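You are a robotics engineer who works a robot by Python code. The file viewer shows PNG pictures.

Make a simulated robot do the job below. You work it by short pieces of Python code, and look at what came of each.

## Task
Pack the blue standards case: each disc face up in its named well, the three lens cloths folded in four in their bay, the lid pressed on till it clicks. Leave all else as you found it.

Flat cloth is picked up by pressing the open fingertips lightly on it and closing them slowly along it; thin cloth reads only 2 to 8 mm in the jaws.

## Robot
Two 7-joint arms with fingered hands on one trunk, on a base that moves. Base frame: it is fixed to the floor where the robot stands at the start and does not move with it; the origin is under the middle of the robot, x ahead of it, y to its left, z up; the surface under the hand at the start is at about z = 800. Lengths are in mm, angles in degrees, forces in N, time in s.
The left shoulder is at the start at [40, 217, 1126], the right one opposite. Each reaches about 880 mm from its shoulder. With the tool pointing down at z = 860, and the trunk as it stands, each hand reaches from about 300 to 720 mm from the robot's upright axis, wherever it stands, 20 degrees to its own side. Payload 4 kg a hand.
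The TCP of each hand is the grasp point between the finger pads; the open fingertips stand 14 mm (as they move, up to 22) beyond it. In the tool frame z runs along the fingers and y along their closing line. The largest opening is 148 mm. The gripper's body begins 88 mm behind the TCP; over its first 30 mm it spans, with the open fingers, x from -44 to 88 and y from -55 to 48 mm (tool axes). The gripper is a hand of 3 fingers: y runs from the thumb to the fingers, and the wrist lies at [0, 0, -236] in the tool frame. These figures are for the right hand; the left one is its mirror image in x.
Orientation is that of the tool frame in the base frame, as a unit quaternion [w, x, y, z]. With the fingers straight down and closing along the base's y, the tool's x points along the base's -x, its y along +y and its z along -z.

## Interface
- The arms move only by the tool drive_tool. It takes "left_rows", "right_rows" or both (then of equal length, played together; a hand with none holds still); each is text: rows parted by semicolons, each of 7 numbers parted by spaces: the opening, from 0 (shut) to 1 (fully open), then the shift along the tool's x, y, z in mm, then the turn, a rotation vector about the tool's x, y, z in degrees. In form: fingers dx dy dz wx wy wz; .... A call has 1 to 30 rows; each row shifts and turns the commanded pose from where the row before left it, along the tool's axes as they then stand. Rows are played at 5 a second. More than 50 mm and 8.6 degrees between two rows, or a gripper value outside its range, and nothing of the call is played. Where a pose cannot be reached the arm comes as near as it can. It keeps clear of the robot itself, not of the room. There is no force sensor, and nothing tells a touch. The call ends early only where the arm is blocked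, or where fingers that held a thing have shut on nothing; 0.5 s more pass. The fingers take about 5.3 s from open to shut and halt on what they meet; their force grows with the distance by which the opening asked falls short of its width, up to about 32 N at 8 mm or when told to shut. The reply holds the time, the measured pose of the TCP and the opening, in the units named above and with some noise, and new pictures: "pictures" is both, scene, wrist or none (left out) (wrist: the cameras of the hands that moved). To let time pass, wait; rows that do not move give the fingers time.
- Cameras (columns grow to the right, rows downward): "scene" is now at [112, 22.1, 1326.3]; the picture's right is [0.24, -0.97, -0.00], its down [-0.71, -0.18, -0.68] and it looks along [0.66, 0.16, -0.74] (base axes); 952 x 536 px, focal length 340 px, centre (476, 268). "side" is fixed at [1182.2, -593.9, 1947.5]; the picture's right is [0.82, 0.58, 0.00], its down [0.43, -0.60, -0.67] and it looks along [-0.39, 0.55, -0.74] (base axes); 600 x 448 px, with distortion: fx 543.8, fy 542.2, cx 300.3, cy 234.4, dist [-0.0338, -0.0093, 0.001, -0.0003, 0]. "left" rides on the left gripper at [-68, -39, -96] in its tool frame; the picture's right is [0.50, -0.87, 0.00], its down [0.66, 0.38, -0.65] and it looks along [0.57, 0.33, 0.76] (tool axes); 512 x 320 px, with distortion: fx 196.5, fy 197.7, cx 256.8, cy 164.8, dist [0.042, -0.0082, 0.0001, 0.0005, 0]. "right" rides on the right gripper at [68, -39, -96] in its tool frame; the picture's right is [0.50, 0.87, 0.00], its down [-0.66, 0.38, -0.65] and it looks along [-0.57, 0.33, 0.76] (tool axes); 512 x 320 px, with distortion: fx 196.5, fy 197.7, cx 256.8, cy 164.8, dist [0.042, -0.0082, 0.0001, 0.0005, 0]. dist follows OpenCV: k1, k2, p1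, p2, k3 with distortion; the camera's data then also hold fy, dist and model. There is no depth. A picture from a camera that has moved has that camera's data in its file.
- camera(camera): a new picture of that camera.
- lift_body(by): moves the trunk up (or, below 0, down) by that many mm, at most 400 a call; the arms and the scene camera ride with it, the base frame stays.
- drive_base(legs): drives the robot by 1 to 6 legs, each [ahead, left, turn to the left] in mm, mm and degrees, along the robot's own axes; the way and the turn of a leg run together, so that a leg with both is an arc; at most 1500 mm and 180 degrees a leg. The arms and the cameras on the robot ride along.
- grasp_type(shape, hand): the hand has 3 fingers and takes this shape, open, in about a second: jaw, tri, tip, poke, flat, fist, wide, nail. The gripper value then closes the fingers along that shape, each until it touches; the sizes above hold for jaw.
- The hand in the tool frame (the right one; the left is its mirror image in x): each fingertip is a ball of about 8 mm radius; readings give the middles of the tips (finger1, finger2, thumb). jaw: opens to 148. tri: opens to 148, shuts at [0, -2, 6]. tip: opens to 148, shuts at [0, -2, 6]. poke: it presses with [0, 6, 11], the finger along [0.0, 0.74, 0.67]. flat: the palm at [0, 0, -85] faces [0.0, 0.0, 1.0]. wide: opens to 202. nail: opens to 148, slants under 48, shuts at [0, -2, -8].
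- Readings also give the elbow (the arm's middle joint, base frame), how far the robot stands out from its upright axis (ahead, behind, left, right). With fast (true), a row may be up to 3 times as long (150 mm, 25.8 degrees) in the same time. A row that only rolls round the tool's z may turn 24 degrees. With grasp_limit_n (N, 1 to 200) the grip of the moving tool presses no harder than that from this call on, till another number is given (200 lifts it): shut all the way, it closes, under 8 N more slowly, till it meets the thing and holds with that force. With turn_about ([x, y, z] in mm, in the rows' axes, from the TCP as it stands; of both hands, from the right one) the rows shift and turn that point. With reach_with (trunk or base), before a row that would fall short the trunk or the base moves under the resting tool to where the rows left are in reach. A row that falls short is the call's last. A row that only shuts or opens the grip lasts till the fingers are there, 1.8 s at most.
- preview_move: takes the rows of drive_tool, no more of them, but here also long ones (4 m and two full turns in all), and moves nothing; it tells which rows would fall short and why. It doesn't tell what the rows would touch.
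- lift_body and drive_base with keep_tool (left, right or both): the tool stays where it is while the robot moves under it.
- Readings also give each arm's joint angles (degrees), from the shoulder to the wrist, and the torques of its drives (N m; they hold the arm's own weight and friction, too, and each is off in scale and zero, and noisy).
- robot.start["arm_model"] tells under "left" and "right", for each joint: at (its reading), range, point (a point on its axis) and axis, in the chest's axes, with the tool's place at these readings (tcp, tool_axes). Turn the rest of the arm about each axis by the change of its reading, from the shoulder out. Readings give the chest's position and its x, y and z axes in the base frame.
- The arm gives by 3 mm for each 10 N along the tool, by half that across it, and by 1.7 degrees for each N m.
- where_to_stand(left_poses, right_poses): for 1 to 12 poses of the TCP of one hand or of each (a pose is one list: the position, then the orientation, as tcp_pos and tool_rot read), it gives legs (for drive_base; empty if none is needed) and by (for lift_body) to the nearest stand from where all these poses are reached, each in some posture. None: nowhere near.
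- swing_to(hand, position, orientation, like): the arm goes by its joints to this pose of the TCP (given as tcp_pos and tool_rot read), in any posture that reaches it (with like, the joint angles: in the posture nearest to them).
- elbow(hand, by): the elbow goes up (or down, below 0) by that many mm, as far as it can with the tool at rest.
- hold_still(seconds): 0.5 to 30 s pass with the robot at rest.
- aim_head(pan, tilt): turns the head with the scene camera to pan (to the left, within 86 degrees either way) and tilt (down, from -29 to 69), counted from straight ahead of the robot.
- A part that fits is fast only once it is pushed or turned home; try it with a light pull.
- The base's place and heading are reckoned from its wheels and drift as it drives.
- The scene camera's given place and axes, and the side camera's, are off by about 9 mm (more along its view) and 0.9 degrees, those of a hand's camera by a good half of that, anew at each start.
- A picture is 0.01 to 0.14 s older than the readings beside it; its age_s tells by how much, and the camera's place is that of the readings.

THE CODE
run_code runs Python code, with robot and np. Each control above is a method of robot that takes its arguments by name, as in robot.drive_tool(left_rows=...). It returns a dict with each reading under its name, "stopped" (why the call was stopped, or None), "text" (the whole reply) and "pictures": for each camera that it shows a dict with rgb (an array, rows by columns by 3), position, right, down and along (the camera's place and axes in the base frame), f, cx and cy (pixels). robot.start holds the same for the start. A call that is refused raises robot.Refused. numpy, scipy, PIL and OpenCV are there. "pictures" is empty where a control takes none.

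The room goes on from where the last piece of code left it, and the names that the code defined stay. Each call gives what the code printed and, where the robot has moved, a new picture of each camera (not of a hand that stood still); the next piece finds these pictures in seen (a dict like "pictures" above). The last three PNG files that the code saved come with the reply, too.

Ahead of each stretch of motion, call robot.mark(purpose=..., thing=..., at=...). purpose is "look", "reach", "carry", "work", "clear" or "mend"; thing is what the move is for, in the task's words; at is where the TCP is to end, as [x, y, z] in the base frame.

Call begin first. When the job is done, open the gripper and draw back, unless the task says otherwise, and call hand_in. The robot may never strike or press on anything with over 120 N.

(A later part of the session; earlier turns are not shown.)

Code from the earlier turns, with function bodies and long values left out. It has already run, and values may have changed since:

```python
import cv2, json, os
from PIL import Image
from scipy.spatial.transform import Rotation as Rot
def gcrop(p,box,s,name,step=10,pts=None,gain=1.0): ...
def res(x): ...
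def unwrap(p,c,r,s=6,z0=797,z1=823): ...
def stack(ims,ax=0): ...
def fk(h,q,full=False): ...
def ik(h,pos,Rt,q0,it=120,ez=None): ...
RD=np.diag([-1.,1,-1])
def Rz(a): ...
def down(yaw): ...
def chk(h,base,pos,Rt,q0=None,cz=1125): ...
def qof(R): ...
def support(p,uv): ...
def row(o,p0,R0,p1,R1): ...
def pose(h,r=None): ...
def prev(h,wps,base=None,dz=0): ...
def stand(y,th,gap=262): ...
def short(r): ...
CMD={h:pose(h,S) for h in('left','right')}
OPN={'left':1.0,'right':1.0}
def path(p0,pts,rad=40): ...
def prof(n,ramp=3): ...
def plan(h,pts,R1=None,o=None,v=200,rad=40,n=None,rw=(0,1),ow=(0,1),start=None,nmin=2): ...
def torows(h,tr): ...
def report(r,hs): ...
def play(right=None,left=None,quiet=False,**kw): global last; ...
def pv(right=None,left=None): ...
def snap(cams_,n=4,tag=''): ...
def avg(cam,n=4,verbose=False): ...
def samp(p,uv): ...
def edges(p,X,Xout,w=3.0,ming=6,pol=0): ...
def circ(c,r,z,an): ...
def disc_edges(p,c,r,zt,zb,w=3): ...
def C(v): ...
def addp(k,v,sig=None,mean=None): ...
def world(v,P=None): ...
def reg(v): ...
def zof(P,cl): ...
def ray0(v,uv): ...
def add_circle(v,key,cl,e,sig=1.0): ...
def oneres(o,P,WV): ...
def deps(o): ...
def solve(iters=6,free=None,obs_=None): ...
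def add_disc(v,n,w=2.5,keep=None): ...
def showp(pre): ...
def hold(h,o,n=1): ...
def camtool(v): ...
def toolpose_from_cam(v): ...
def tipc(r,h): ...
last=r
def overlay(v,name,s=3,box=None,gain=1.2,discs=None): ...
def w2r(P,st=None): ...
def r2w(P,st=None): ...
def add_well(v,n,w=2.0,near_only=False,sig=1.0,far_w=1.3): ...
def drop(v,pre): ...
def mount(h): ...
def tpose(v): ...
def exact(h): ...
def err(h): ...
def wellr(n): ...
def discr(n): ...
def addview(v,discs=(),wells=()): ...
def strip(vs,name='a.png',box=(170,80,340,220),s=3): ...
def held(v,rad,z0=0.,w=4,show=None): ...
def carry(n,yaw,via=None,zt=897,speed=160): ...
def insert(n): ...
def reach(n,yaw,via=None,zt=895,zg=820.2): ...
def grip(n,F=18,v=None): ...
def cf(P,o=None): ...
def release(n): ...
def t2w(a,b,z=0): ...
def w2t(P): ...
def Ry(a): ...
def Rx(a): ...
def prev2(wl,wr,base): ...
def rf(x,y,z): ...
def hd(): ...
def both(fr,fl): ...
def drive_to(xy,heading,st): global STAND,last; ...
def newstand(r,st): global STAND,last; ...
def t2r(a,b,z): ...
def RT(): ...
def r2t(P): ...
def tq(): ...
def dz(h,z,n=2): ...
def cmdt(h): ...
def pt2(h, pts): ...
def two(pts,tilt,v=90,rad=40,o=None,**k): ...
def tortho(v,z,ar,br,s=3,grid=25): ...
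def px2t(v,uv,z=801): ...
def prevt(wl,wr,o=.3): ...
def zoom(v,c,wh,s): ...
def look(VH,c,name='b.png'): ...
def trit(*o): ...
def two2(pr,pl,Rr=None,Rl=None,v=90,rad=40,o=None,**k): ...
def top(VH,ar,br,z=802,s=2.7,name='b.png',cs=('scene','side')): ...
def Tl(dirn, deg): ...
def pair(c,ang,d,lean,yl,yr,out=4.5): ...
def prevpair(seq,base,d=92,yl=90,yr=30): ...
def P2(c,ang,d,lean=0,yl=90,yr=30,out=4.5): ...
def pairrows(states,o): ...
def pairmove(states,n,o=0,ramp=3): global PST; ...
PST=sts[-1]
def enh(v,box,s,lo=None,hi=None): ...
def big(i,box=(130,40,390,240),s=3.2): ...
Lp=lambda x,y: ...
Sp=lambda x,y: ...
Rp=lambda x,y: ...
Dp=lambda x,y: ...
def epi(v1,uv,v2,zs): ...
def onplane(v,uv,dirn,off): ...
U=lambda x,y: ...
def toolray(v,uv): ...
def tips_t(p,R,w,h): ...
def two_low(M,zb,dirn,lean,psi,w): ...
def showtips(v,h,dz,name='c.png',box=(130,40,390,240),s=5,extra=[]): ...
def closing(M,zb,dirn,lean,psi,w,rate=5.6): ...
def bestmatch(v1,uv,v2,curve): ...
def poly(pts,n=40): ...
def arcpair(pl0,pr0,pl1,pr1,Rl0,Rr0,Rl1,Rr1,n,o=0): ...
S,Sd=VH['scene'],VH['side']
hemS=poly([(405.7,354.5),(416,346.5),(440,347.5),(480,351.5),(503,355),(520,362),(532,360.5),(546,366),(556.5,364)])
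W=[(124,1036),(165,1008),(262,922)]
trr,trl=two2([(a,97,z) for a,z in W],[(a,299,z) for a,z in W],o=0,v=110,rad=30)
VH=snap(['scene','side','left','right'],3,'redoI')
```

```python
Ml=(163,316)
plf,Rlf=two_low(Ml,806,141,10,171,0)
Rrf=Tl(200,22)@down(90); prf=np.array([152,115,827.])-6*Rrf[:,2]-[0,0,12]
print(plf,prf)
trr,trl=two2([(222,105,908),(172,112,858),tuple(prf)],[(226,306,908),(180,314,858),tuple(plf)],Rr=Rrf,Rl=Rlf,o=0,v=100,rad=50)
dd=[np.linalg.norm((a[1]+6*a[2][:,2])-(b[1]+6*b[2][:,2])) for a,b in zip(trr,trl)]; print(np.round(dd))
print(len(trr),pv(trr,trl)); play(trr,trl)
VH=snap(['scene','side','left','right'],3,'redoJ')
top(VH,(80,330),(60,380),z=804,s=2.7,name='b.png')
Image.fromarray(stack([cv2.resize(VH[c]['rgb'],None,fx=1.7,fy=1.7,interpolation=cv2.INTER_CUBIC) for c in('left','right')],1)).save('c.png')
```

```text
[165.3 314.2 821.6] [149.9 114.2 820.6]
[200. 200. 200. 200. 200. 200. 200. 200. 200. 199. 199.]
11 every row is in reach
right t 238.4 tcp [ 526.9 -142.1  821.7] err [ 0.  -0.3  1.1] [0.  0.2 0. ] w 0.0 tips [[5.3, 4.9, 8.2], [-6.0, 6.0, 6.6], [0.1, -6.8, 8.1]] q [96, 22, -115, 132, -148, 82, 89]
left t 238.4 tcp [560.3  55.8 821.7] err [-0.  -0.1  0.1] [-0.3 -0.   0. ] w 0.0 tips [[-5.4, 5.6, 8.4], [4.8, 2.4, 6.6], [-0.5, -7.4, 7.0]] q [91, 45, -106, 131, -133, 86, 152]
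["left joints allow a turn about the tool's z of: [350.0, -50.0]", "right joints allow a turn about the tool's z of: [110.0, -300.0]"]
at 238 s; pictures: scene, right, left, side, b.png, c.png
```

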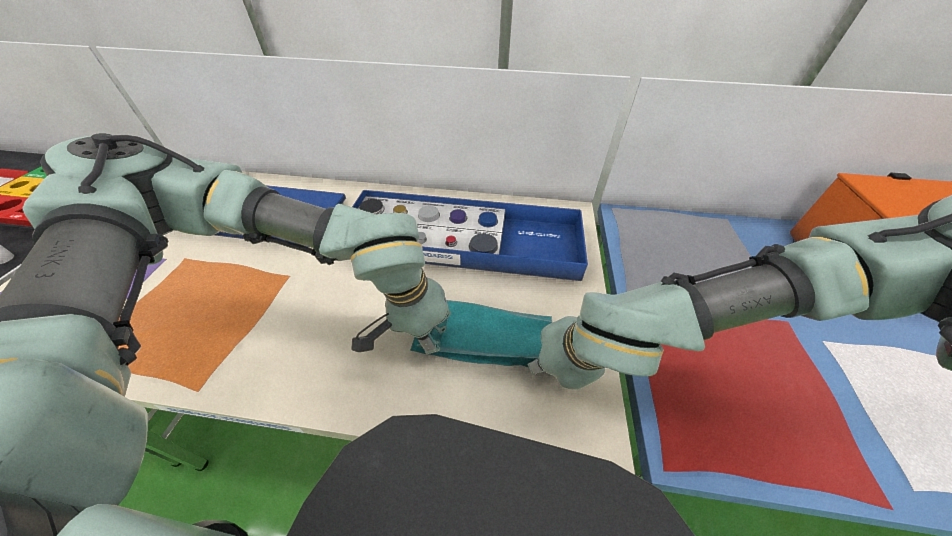

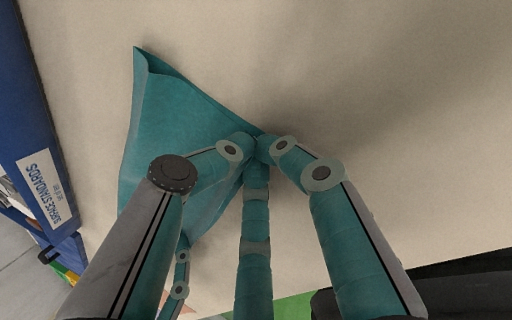

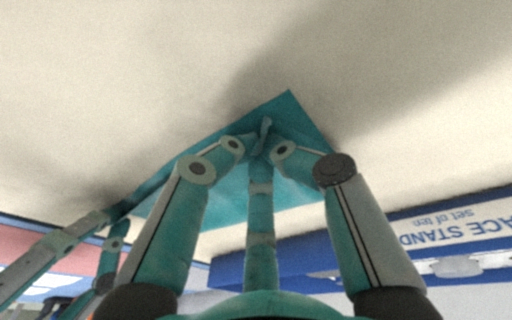

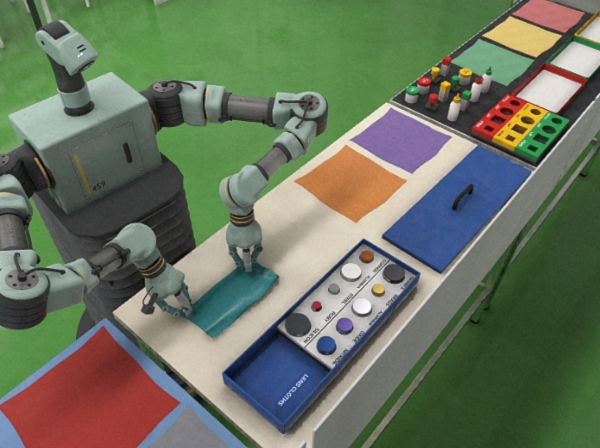

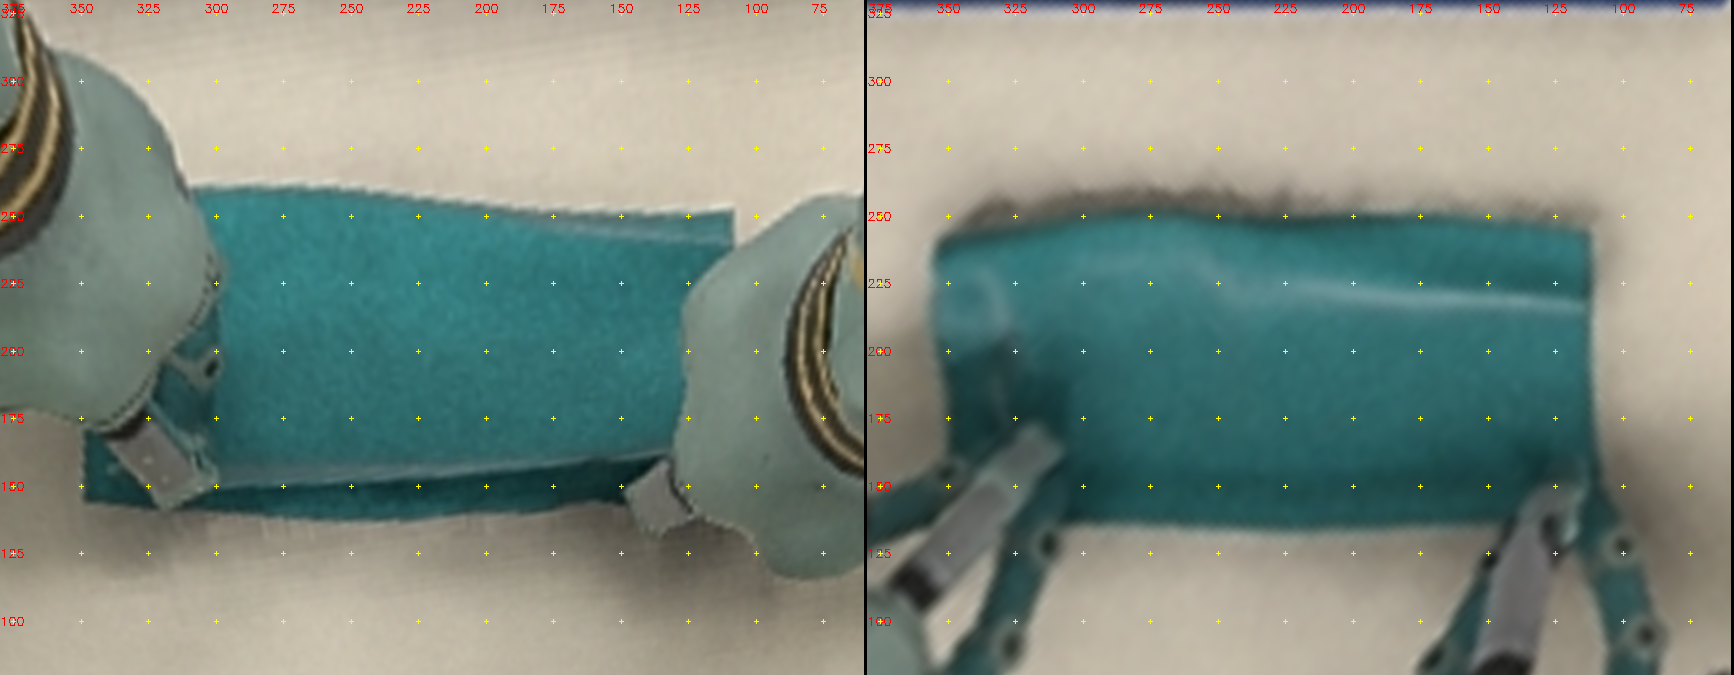

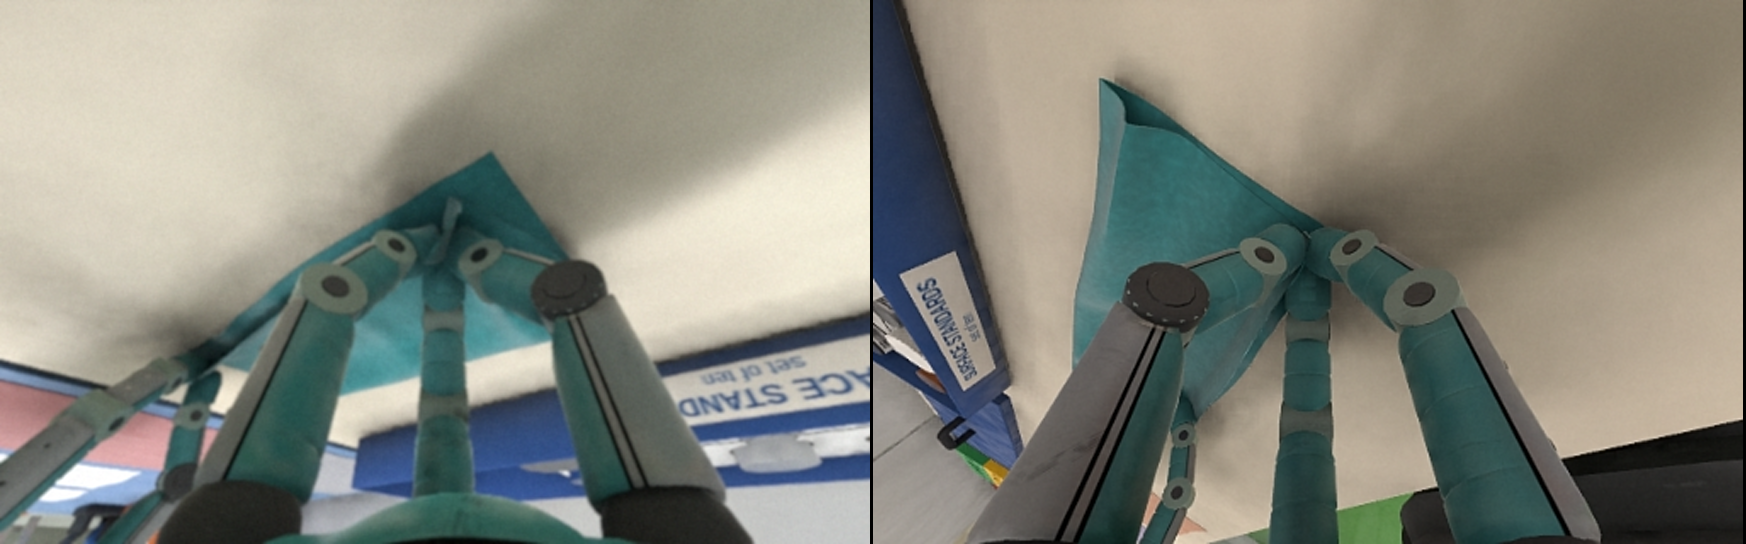

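```python
Ml=(155,317)
plf,Rlf=two_low(Ml,804.0,141,10,171,0); prf2=prf+[-8,0,0.5]
trr,trl=two2([tuple(prf2)],[tuple(plf+[0,0,1.5]),tuple(plf)],o=0,v=30)
w1=42; nn=9
for i in range(nn):
    wi=min(5.6*(i+.3),w1); p,R=two_low((Ml[0],Ml[1]+5*wi/w1),803.2,141,10,171,wi)
    trl.append((w1/148,t2r(*p),RT()@R)); trr.append((24/148,)+trr[-1][1:])
play(trr,trl)
VH=snap(['scene','side','left','right'],3,'redoK')
top(VH,(80,330),(60,380),z=804,s=2.7,name='b.png')
Image.fromarray(stack([cv2.resize(VH[c]['rgb'],None,fx=1.7,fy=1.7,interpolation=cv2.INTER_CUBIC) for c in('left','right')],1)).save('c.png')
```

```text
right t 241.2 tcp [ 518.5 -141.8  821.4] err [-0.4 -0.7  0.3] [0.  0.2 0. ] w 24.1 tips [[17.8, 10.8, 5.0], [-18.7, 9.5, 5.7], [-0.6, -19.8, 5.9]] q [96, 22, -115, 133, -150, 83, 90]
left t 241.2 tcp [560.   56.  820.4] err [-0.3  0.6 -0.2] [-0.3 -0.   0. ] w 42.3 tips [[-24.7, 14.3, 5.8], [24.9, 14.5, 5.9], [-0.9, -28.8, 6.1]] q [91, 45, -106, 131, -133, 86, 151]
["left joints allow a turn about the tool's z of: [350.0, -50.0]", "right joints allow a turn about the tool's z of: [110.0, -310.0]"]
at 241 s; pictures: scene, right, left, side, b.png, c.png
```

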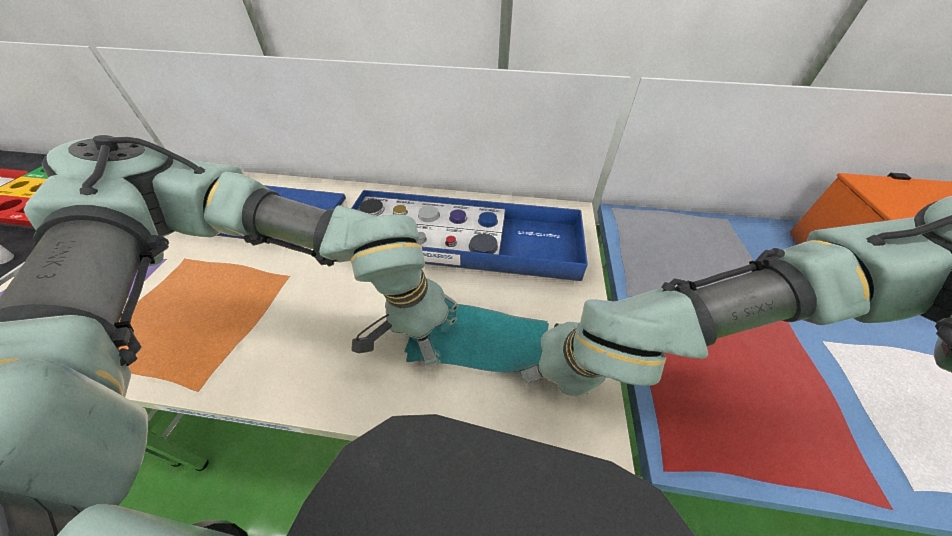

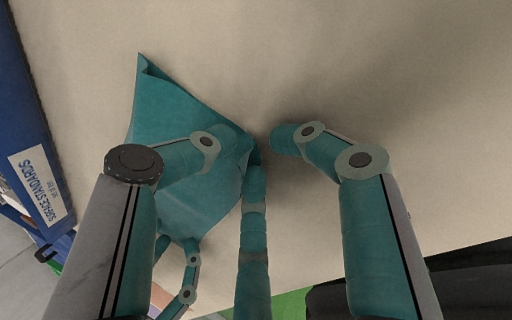

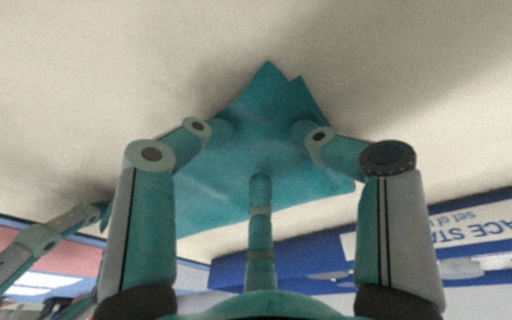

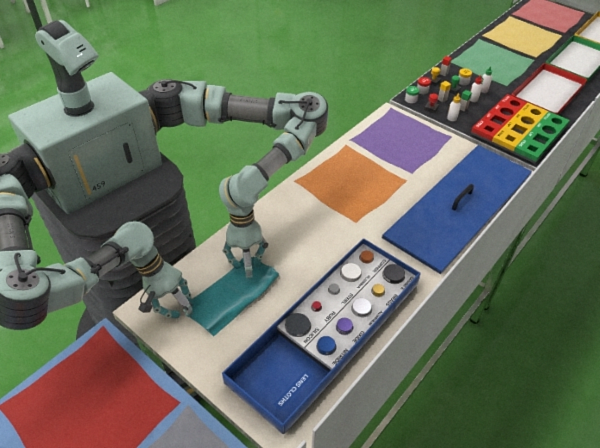

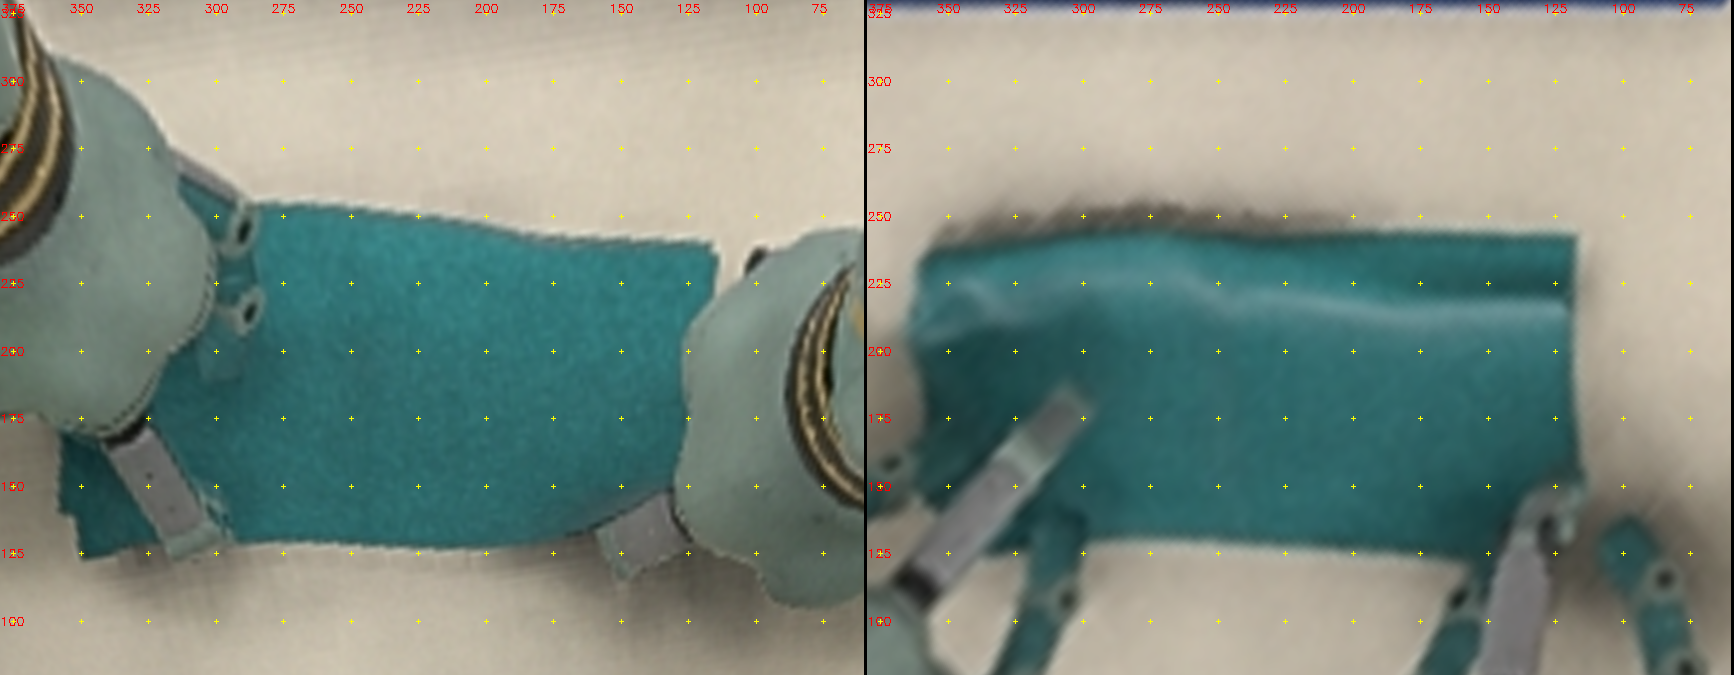

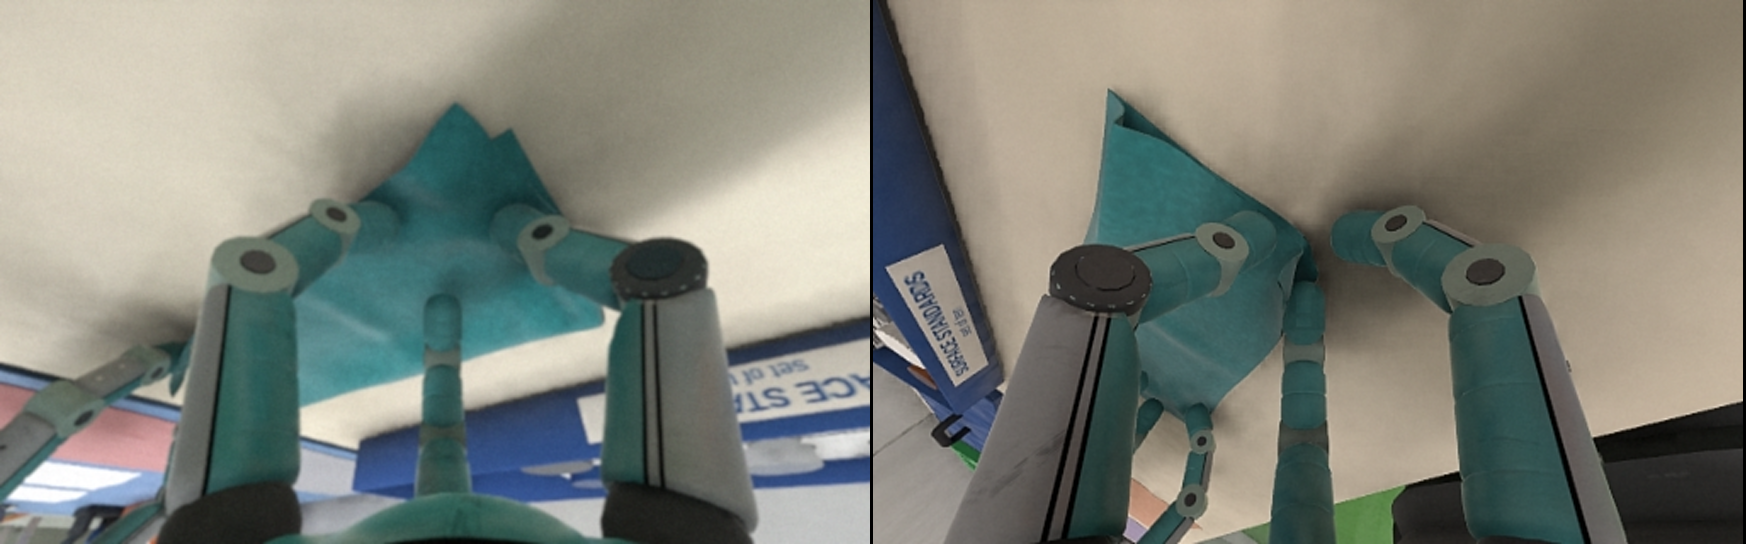

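```python
def yt(Rt):
    z=-Rt[:,2]; deg=np.degrees(np.arccos(np.clip(z[2],-1,1))); dirn=np.degrees(np.arctan2(z[1],z[0]))
    M=Tl(dirn,deg).T@Rt@RD.T; return np.degrees(np.arctan2(M[1,0],M[0,0])),deg*np.array([np.cos(np.radians(dirn)),np.sin(np.radians(dirn))])
def Ryt(psi,tv): return Tl(np.degrees(np.arctan2(tv[1],tv[0])),np.hypot(*tv))@down(psi)
def planyaw(h,pts,R1,dpsi_sign,n,o,rad=40,rw=(0,1),ow=0,start=None):
    """path through table points; yaw goes to that of R1 by the turn nearest dpsi_sign degrees"""
    p0,R0=start or CMD[h]; ps0,t0=yt(RT().T@R0); ps1,t1=yt(R1); dp=ps1-ps0; dp+=360*np.round((dpsi_sign-dp)/360)
    Pth,L=path(p0,[t2r(*p) for p in pts],rad); out=[]
    for i,t in enumerate(prof(n)):
        p=np.array([np.interp(t*L[-1],L,Pth[:,k]) for k in range(3)]); u=np.clip((t-rw[0])/(rw[1]-rw[0]),0,1)
        out.append((o if (i+1)/n>=ow else OPN[h],p,RT()@Ryt(ps0+dp*u,t0+(t1-t0)*u)))
    return out
def chk(trr,trl):
    for h,t in(('right',trr),('left',trl)):
        if t:
            T=[(0,)+CMD[h]]+list(t); print(h,'max step',round(max(np.linalg.norm(a[1]-b[1]) for a,b in zip(T,T[1:])),1),'max turn',round(max(np.degrees(Rot.from_matrix(a[2].T@b[2]).magnitude()) for a,b in zip(T,T[1:])),1),len(t))
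    if trr and trl: print('dist',np.round([np.linalg.norm(a[1]-b[1]) for a,b in zip(trr,trl)]))
C=(189,237)
pl,Rl,pr,Rr=P2((C[0],C[1],858),0,122,yl=-30,out=0)
l0,r0=cmdt('left'),cmdt('right')
trl=planyaw('left',[(l0[0]+3,l0[1]+2,885),(262,315,885),pl],Rl,-200,18,54/148,rw=(.1,.9),ow=.15)
trr=planyaw('right',[(r0[0]-8,r0[1]-4,885),(105,150,885),pr],Rr,-60,18,54/148,rw=(.1,.9),ow=.2)
chk(trr,trl); print(pv(trr,trl))
for d in(92,88,84,80):
    for out in (4.5,8):
        a=P2((C[0],C[1],816),0,d,yl=-30,out=out); print(d,out,prevt([(t_[1:2] and r2t(t_[1]),RT().T@t_[2]) for t_ in trl[2::3]]+[a[:2]],[(r2t(t_[1]),RT().T@t_[2]) for t_ in trr[2::3]]+[a[2:]],o=0))
```

```text
right max step 12.5 max turn 5.2 18
left max step 13.6 max turn 16.3 18
dist [201. 202. 203. 205. 205. 205. 204. 203. 202. 199. 194. 182. 167. 151. 137. 128. 124. 122.]
every row is in reach
92 4.5 ['every row is in reach']
92 8 ['every row is in reach']
88 4.5 ['every row is in reach']
88 8 ['every row is in reach']
84 4.5 ['every row is in reach']
84 8 ['every row is in reach']
80 4.5 ['every row is in reach']
80 8 ['every row is in reach']
at 241 s; pictures: scene, side
```

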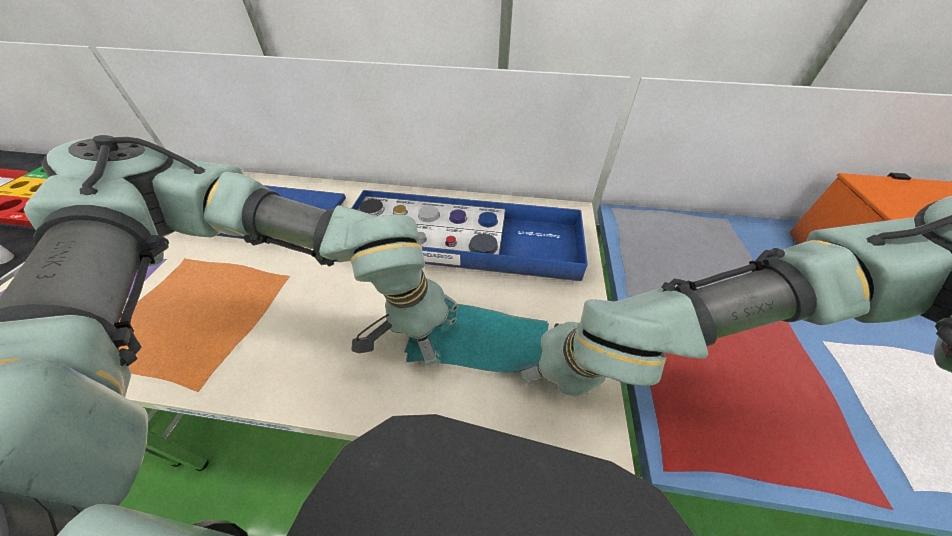

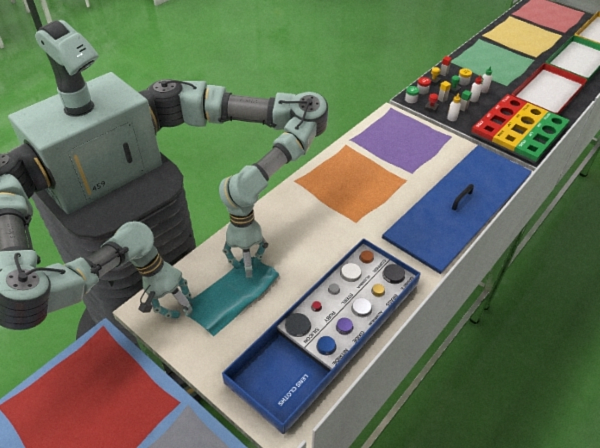

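```python
robot.mark(purpose='reach',thing='teal lens cloth',at=[float(x) for x in t2r(131,237,814)])
pl,Rl,pr,Rr=P2((C[0],C[1],850),0,118,yl=-30,out=0)
trl=planyaw('left',[(l0[0]+3,l0[1]+2,880),(262,315,880),pl],Rl,-200,18,54/148,rw=(.1,.9),ow=.2)
trr=planyaw('right',[(r0[0]-8,r0[1]-4,880),(105,150,880),pr],Rr,-60,18,54/148,rw=(.1,.9),ow=.25)
play(trr,trl,fast=True)
VH=snap(['scene','side','left','right'],4,'redoL')
Image.fromarray(stack([stack([tortho(VH[c],804,(90,290),(90,385),2.9) for c in cs],1) for cs in(('scene','side'),('left','right'))],0)).save('b.png')
Image.fromarray(stack([cv2.resize(VH[c]['rgb'],None,fx=1.7,fy=1.7,interpolation=cv2.INTER_CUBIC) for c in('left','right')],1)).save('c.png')
print(err('left'),err('right'))
```

```text
right t 245.3 tcp [518.2 -18.5 849.8] err [-0.  -0.7 -0.2] [-0.4  0.1  0. ] w 52.9 tips [[30.4, 17.2, 5.4], [-30.2, 16.4, 5.9], [-0.3, -34.6, 6.0]] q [90, 1, -96, 104, -123, 101, 126]
left t 245.3 tcp [636.6 -27.5 850.1] err [0.9 1.  0.1] [-0.1  0.1  0.4] w 54.3 tips [[-29.9, 16.8, 6.2], [30.3, 17.8, 5.7], [-0.2, -34.8, 5.4]] q [107, 21, -122, 100, -98, 74, -63]
["left joints allow a turn about the tool's z of: [100.0, -240.0]", "right joints allow a turn about the tool's z of: [70.0, -300.0]"]
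[-0.7  0.7  0.3] [ 0.3 -0.7 -0.2]
at 245 s; pictures: scene, right, left, side, b.png, c.png
```

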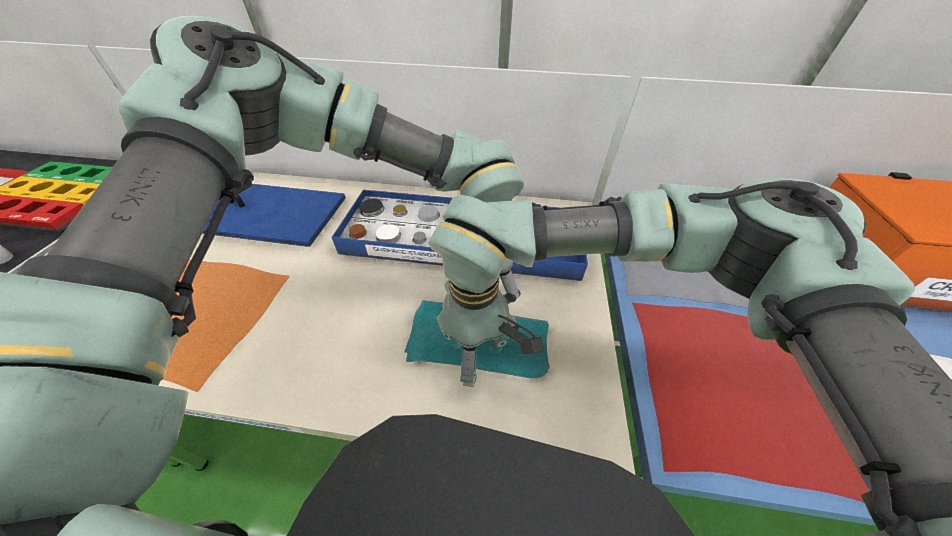

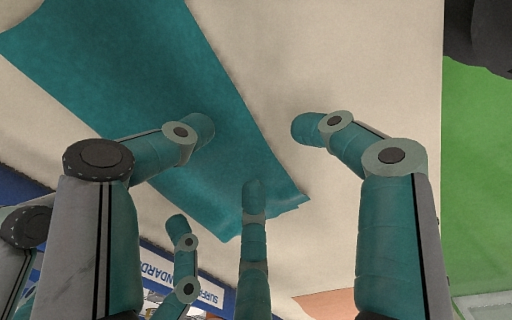

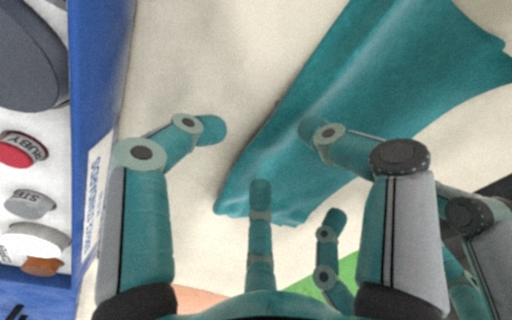

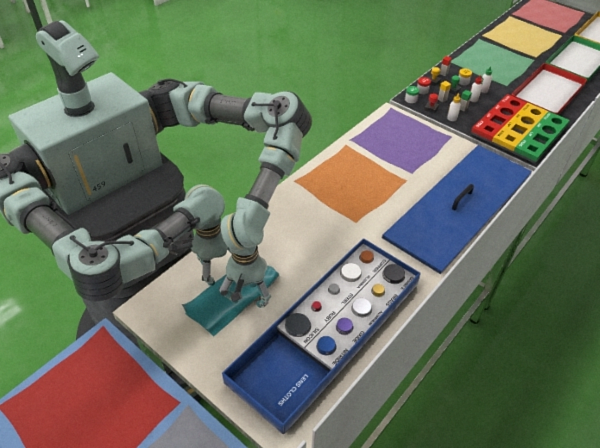

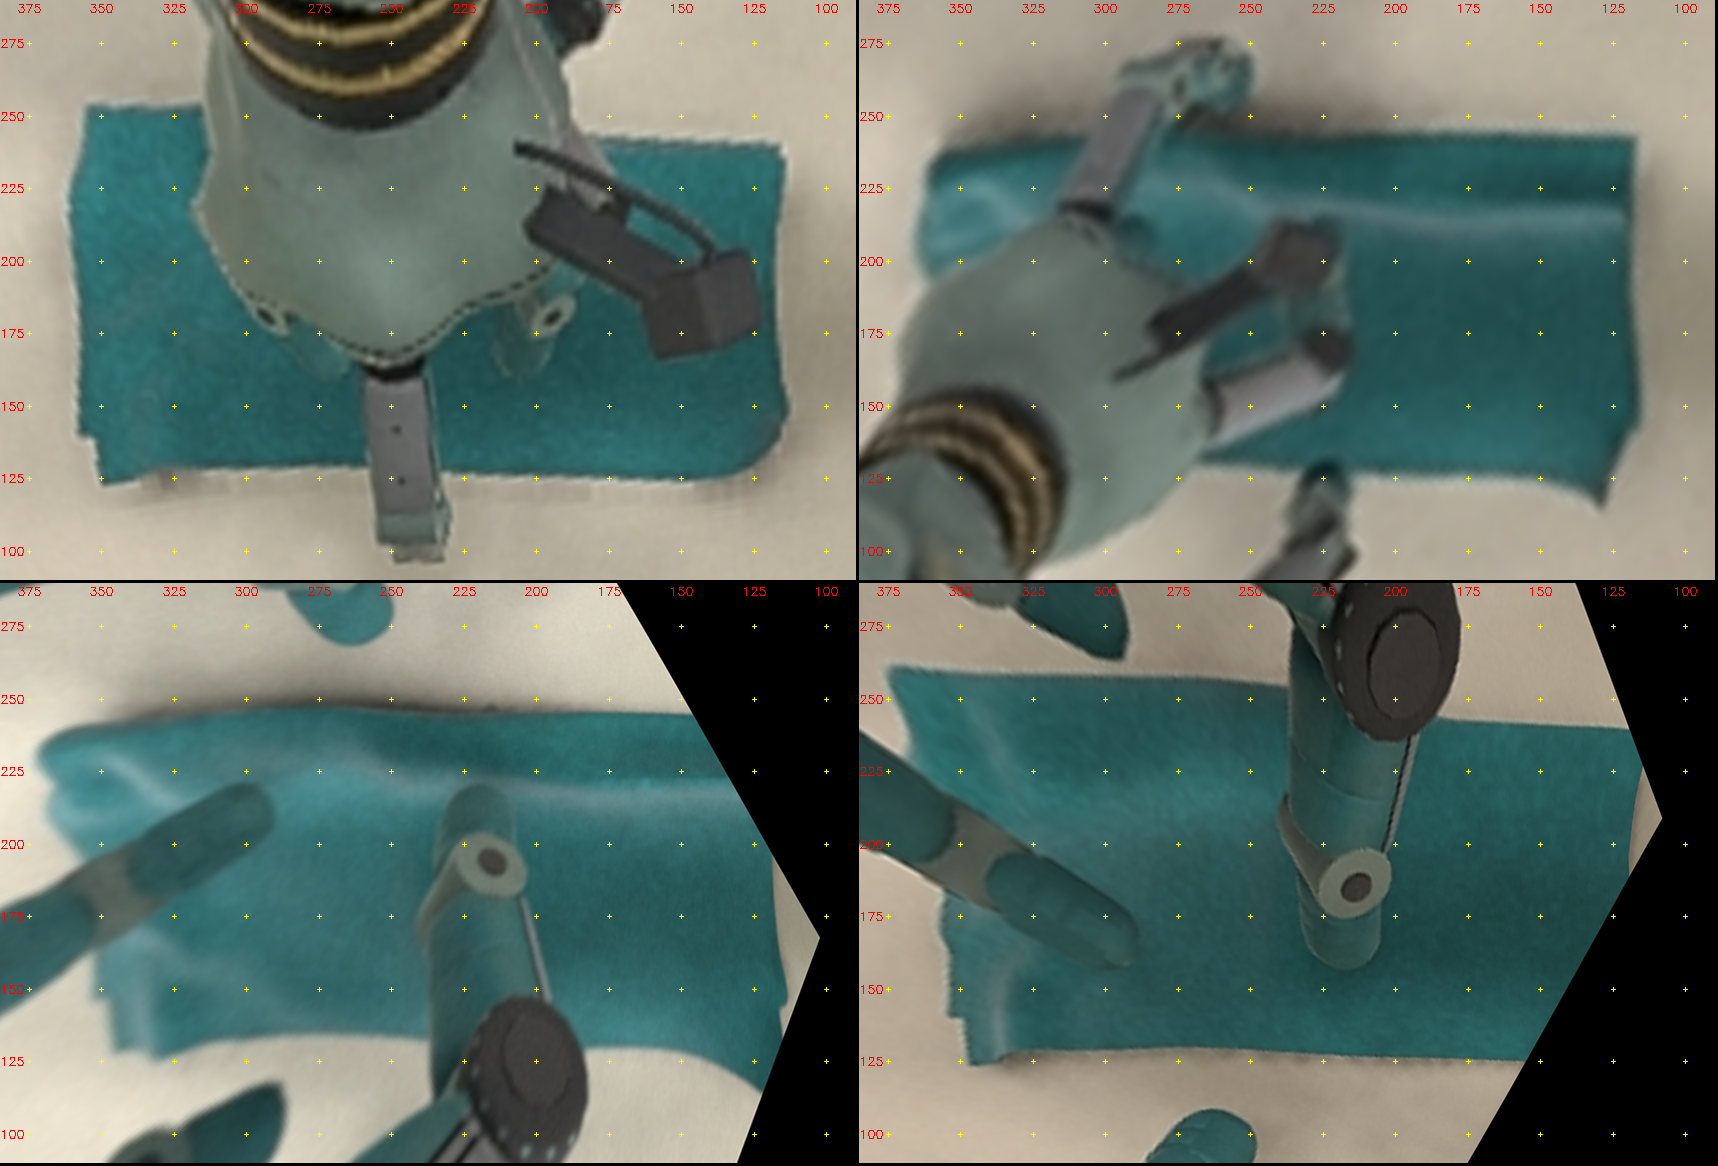

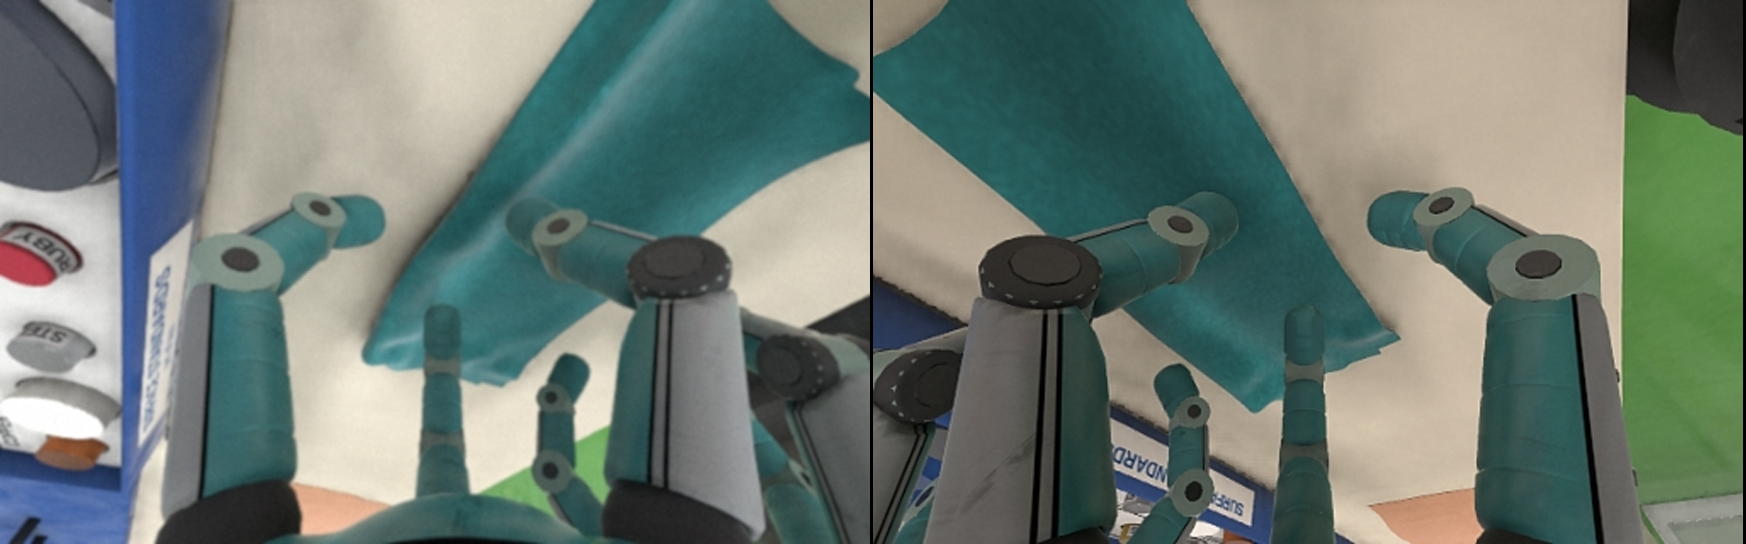

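```python
def pinch_pair(C,ang,z0,zp,w,d1,out1=4.5,yl=-30,yr=30,lean=0):
    d0=d1+w/2; sts=[]; os_=[]
    s=lambda z,d,out:dict(c=(C[0],C[1],z),ang=ang,d=d,out=out,yl=yl,yr=yr,lean=lean)
    for z in (z0-.25*(z0-zp),z0-.62*(z0-zp),zp+4,zp+1,zp,zp): sts.append(s(z,d0,0)); os_.append(w/148)
    n=int(np.ceil(w/5.6))
    for i in range(n+1):
        f=min((i+.5)*5.6/w,1); sts.append(s(zp,d0+(d1-d0)*f,out1*f)); os_.append(0)
    global PST; PST=sts[-1]
    return pairrows(sts,os_)
trr,trl=pinch_pair((192.5,236.5),0,850,813.8,54,88)
chk(trr,trl)
play(trr,trl,grasp_limit_n=14)
VH=snap(['scene','side','left','right'],4,'redoM')
def hands(VH,box=(110,20,400,260),s=3.1,name='c.png',gain=1.3):
    Image.fromarray(np.clip(stack([cv2.resize(VH[c]['rgb'][box[1]:box[3],box[0]:box[2]],None,fx=s,fy=s,interpolation=cv2.INTER_CUBIC) for c in('left','right')],1).astype(float)*gain,0,255).astype(np.uint8)).save(name)
hands(VH); top(VH,(90,290),(90,385),z=804,s=2.9,name='b.png')
```

```text
right max step 13.4 max turn 0.5 17
left max step 13.4 max turn 0.5 17
dist [115. 115. 115. 115. 115. 115. 114. 111. 108. 105. 102. 100.  97.  94.  91.  88.  88.]
right t 249.3 tcp [534.9 -19.6 817.3] err [-1.7  0.3  3.5] [-0.1  0.3  0.1] w 0.0 tips [[7.0, 2.5, 6.1], [-9.3, 4.1, 7.2], [-0.7, -11.6, 6.7]] q [88, 1, -100, 103, -129, 98, 128]
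left t 249.3 tcp [625.4 -27.7 816.8] err [1.2 0.2 3. ] [ 0.  -0.5  0.2] w 0.0 tips [[-5.9, 3.8, 6.8], [9.3, 5.6, 7.6], [-0.2, -9.6, 6.8]] q [102, 20, -122, 97, -97, 74, -65]
["left joints allow a turn about the tool's z of: [100.0, -240.0]", "right joints allow a turn about the tool's z of: [70.0, -310.0]"]
at 250 s; pictures: scene, right, left, side, c.png, b.png
```

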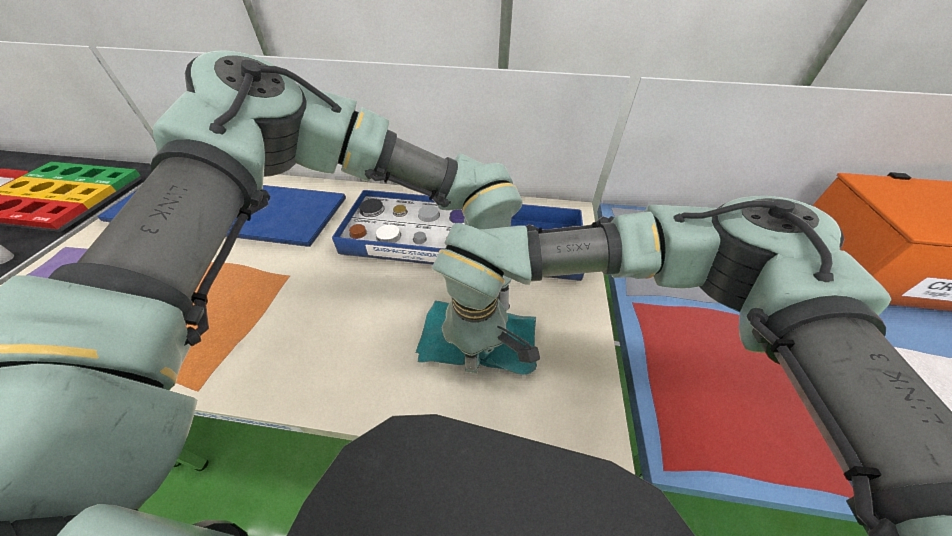

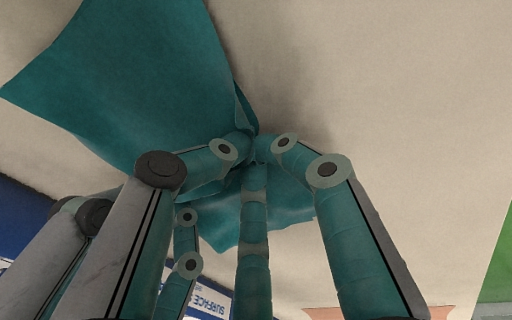

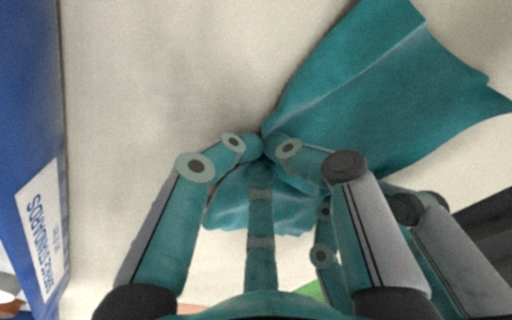

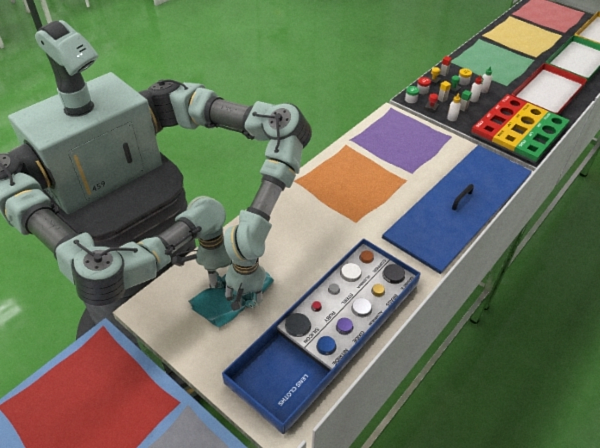

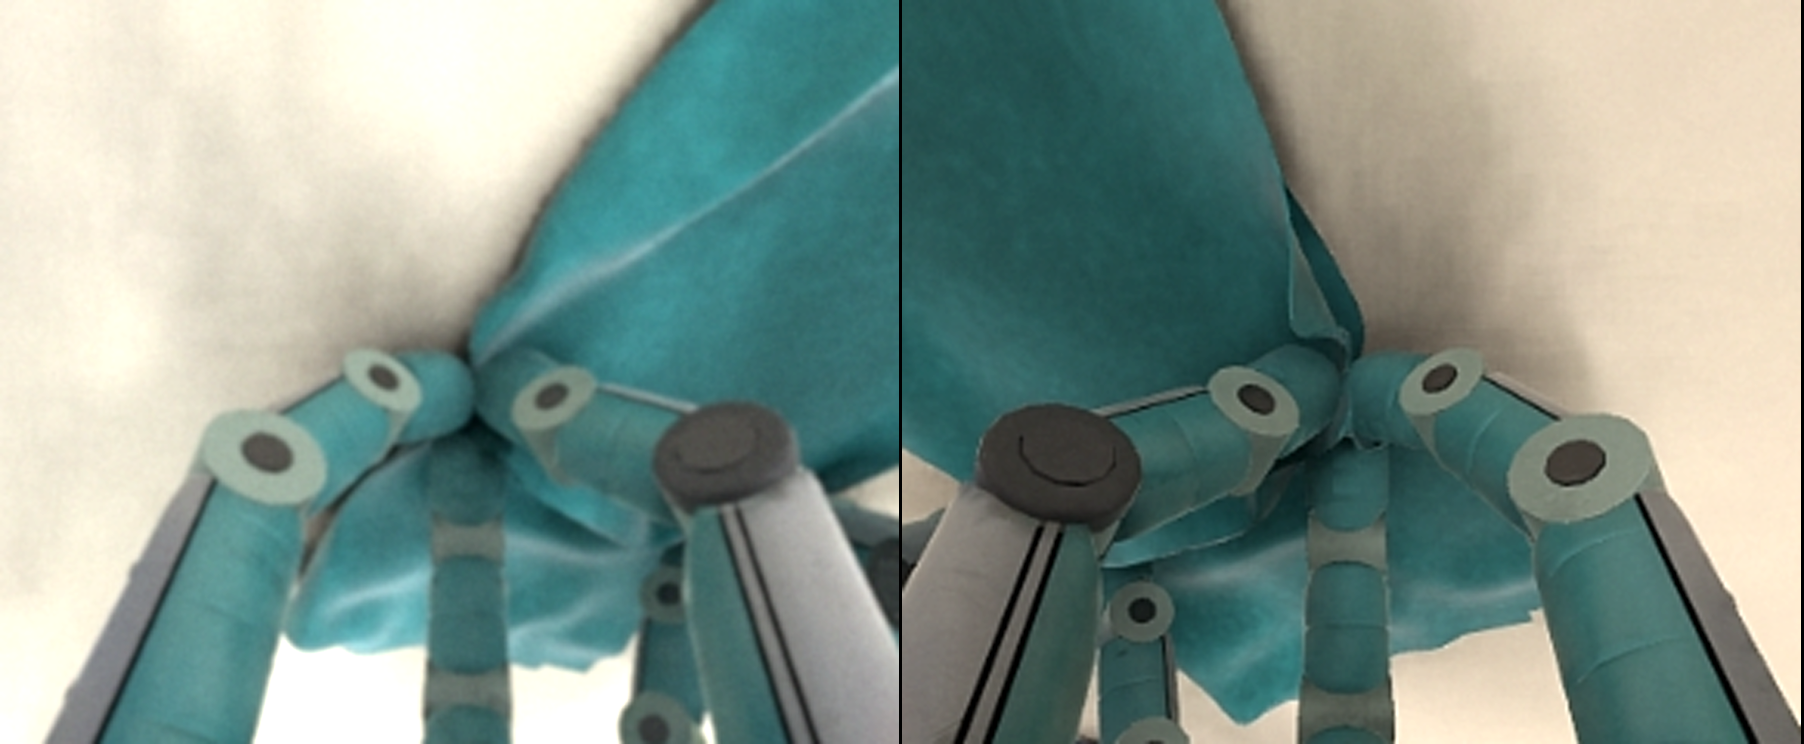

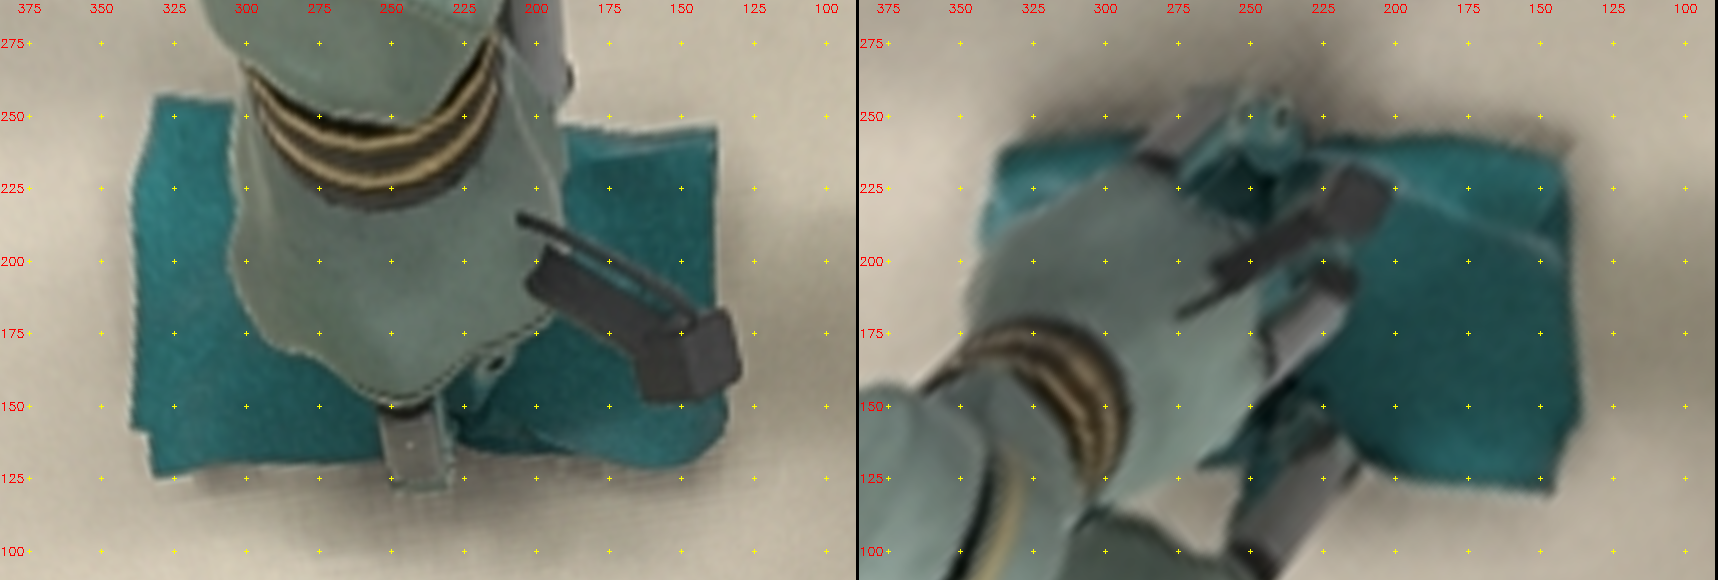

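```python
robot.mark(purpose='carry',thing='teal lens cloth',at=[float(x) for x in t2r(478,139,846)])
K_=dict(yl=-30,yr=30)
def pairmove(states,n,o=0,ramp=3,yl=-30,yr=30):
    keys=['ang','d','lean','out']; df=dict(lean=0,out=4.5)
    V=np.array([np.r_[s['c'],[s.get(k,df.get(k)) for k in keys]] for s in states],float)
    wgt=np.array([1,1,1,1.5,1,3,3.])
    Pth,L=path(V[0]*wgt,list(V[1:]*wgt),rad=45); out=[]
    for t in prof(n,ramp):
        x=np.array([np.interp(t*L[-1],L,Pth[:,k]) for k in range(7)])/wgt
        out.append(dict(c=x[:3],yl=yl,yr=yr,**dict(zip(keys,x[3:]))))
    global PST; PST=out[-1]
    return pairrows(out,o)
trr,trl=pairmove([PST,dict(c=(192.5,236.5,955),ang=0,d=89)],9)
play(trr,trl)
VH=snap(['scene','side','left','right'],2,'redoN')
hands(VH,box=(110,0,400,240)); look(VH,(192,236,900))
```

```text
right t 252.0 tcp [535.6 -19.7 955.2] err [-0.5  0.2  0.2] [-0.2  0.2 -0.1] w 0.0 tips [[5.9, 4.0, 5.9], [-7.9, 3.8, 5.8], [0.0, -10.0, 6.9]] q [102, 1, -90, 103, -117, 107, 122]
left t 252.0 tcp [625.3 -27.  954.7] err [ 0.6  1.  -0.3] [ 0.1 -0.2  0.1] w 0.0 tips [[-5.9, 3.8, 6.8], [9.3, 5.6, 7.6], [-0.2, -9.6, 6.8]] q [117, 22, -117, 97, -88, 88, -75]
["left joints allow a turn about the tool's z of: [90.0, -250.0]", "right joints allow a turn about the tool's z of: [80.0, -300.0]"]
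scene box (354, 201) s 4
side box (154, 190) s 5
at 252 s; pictures: scene, right, left, side, c.png, b.png
```

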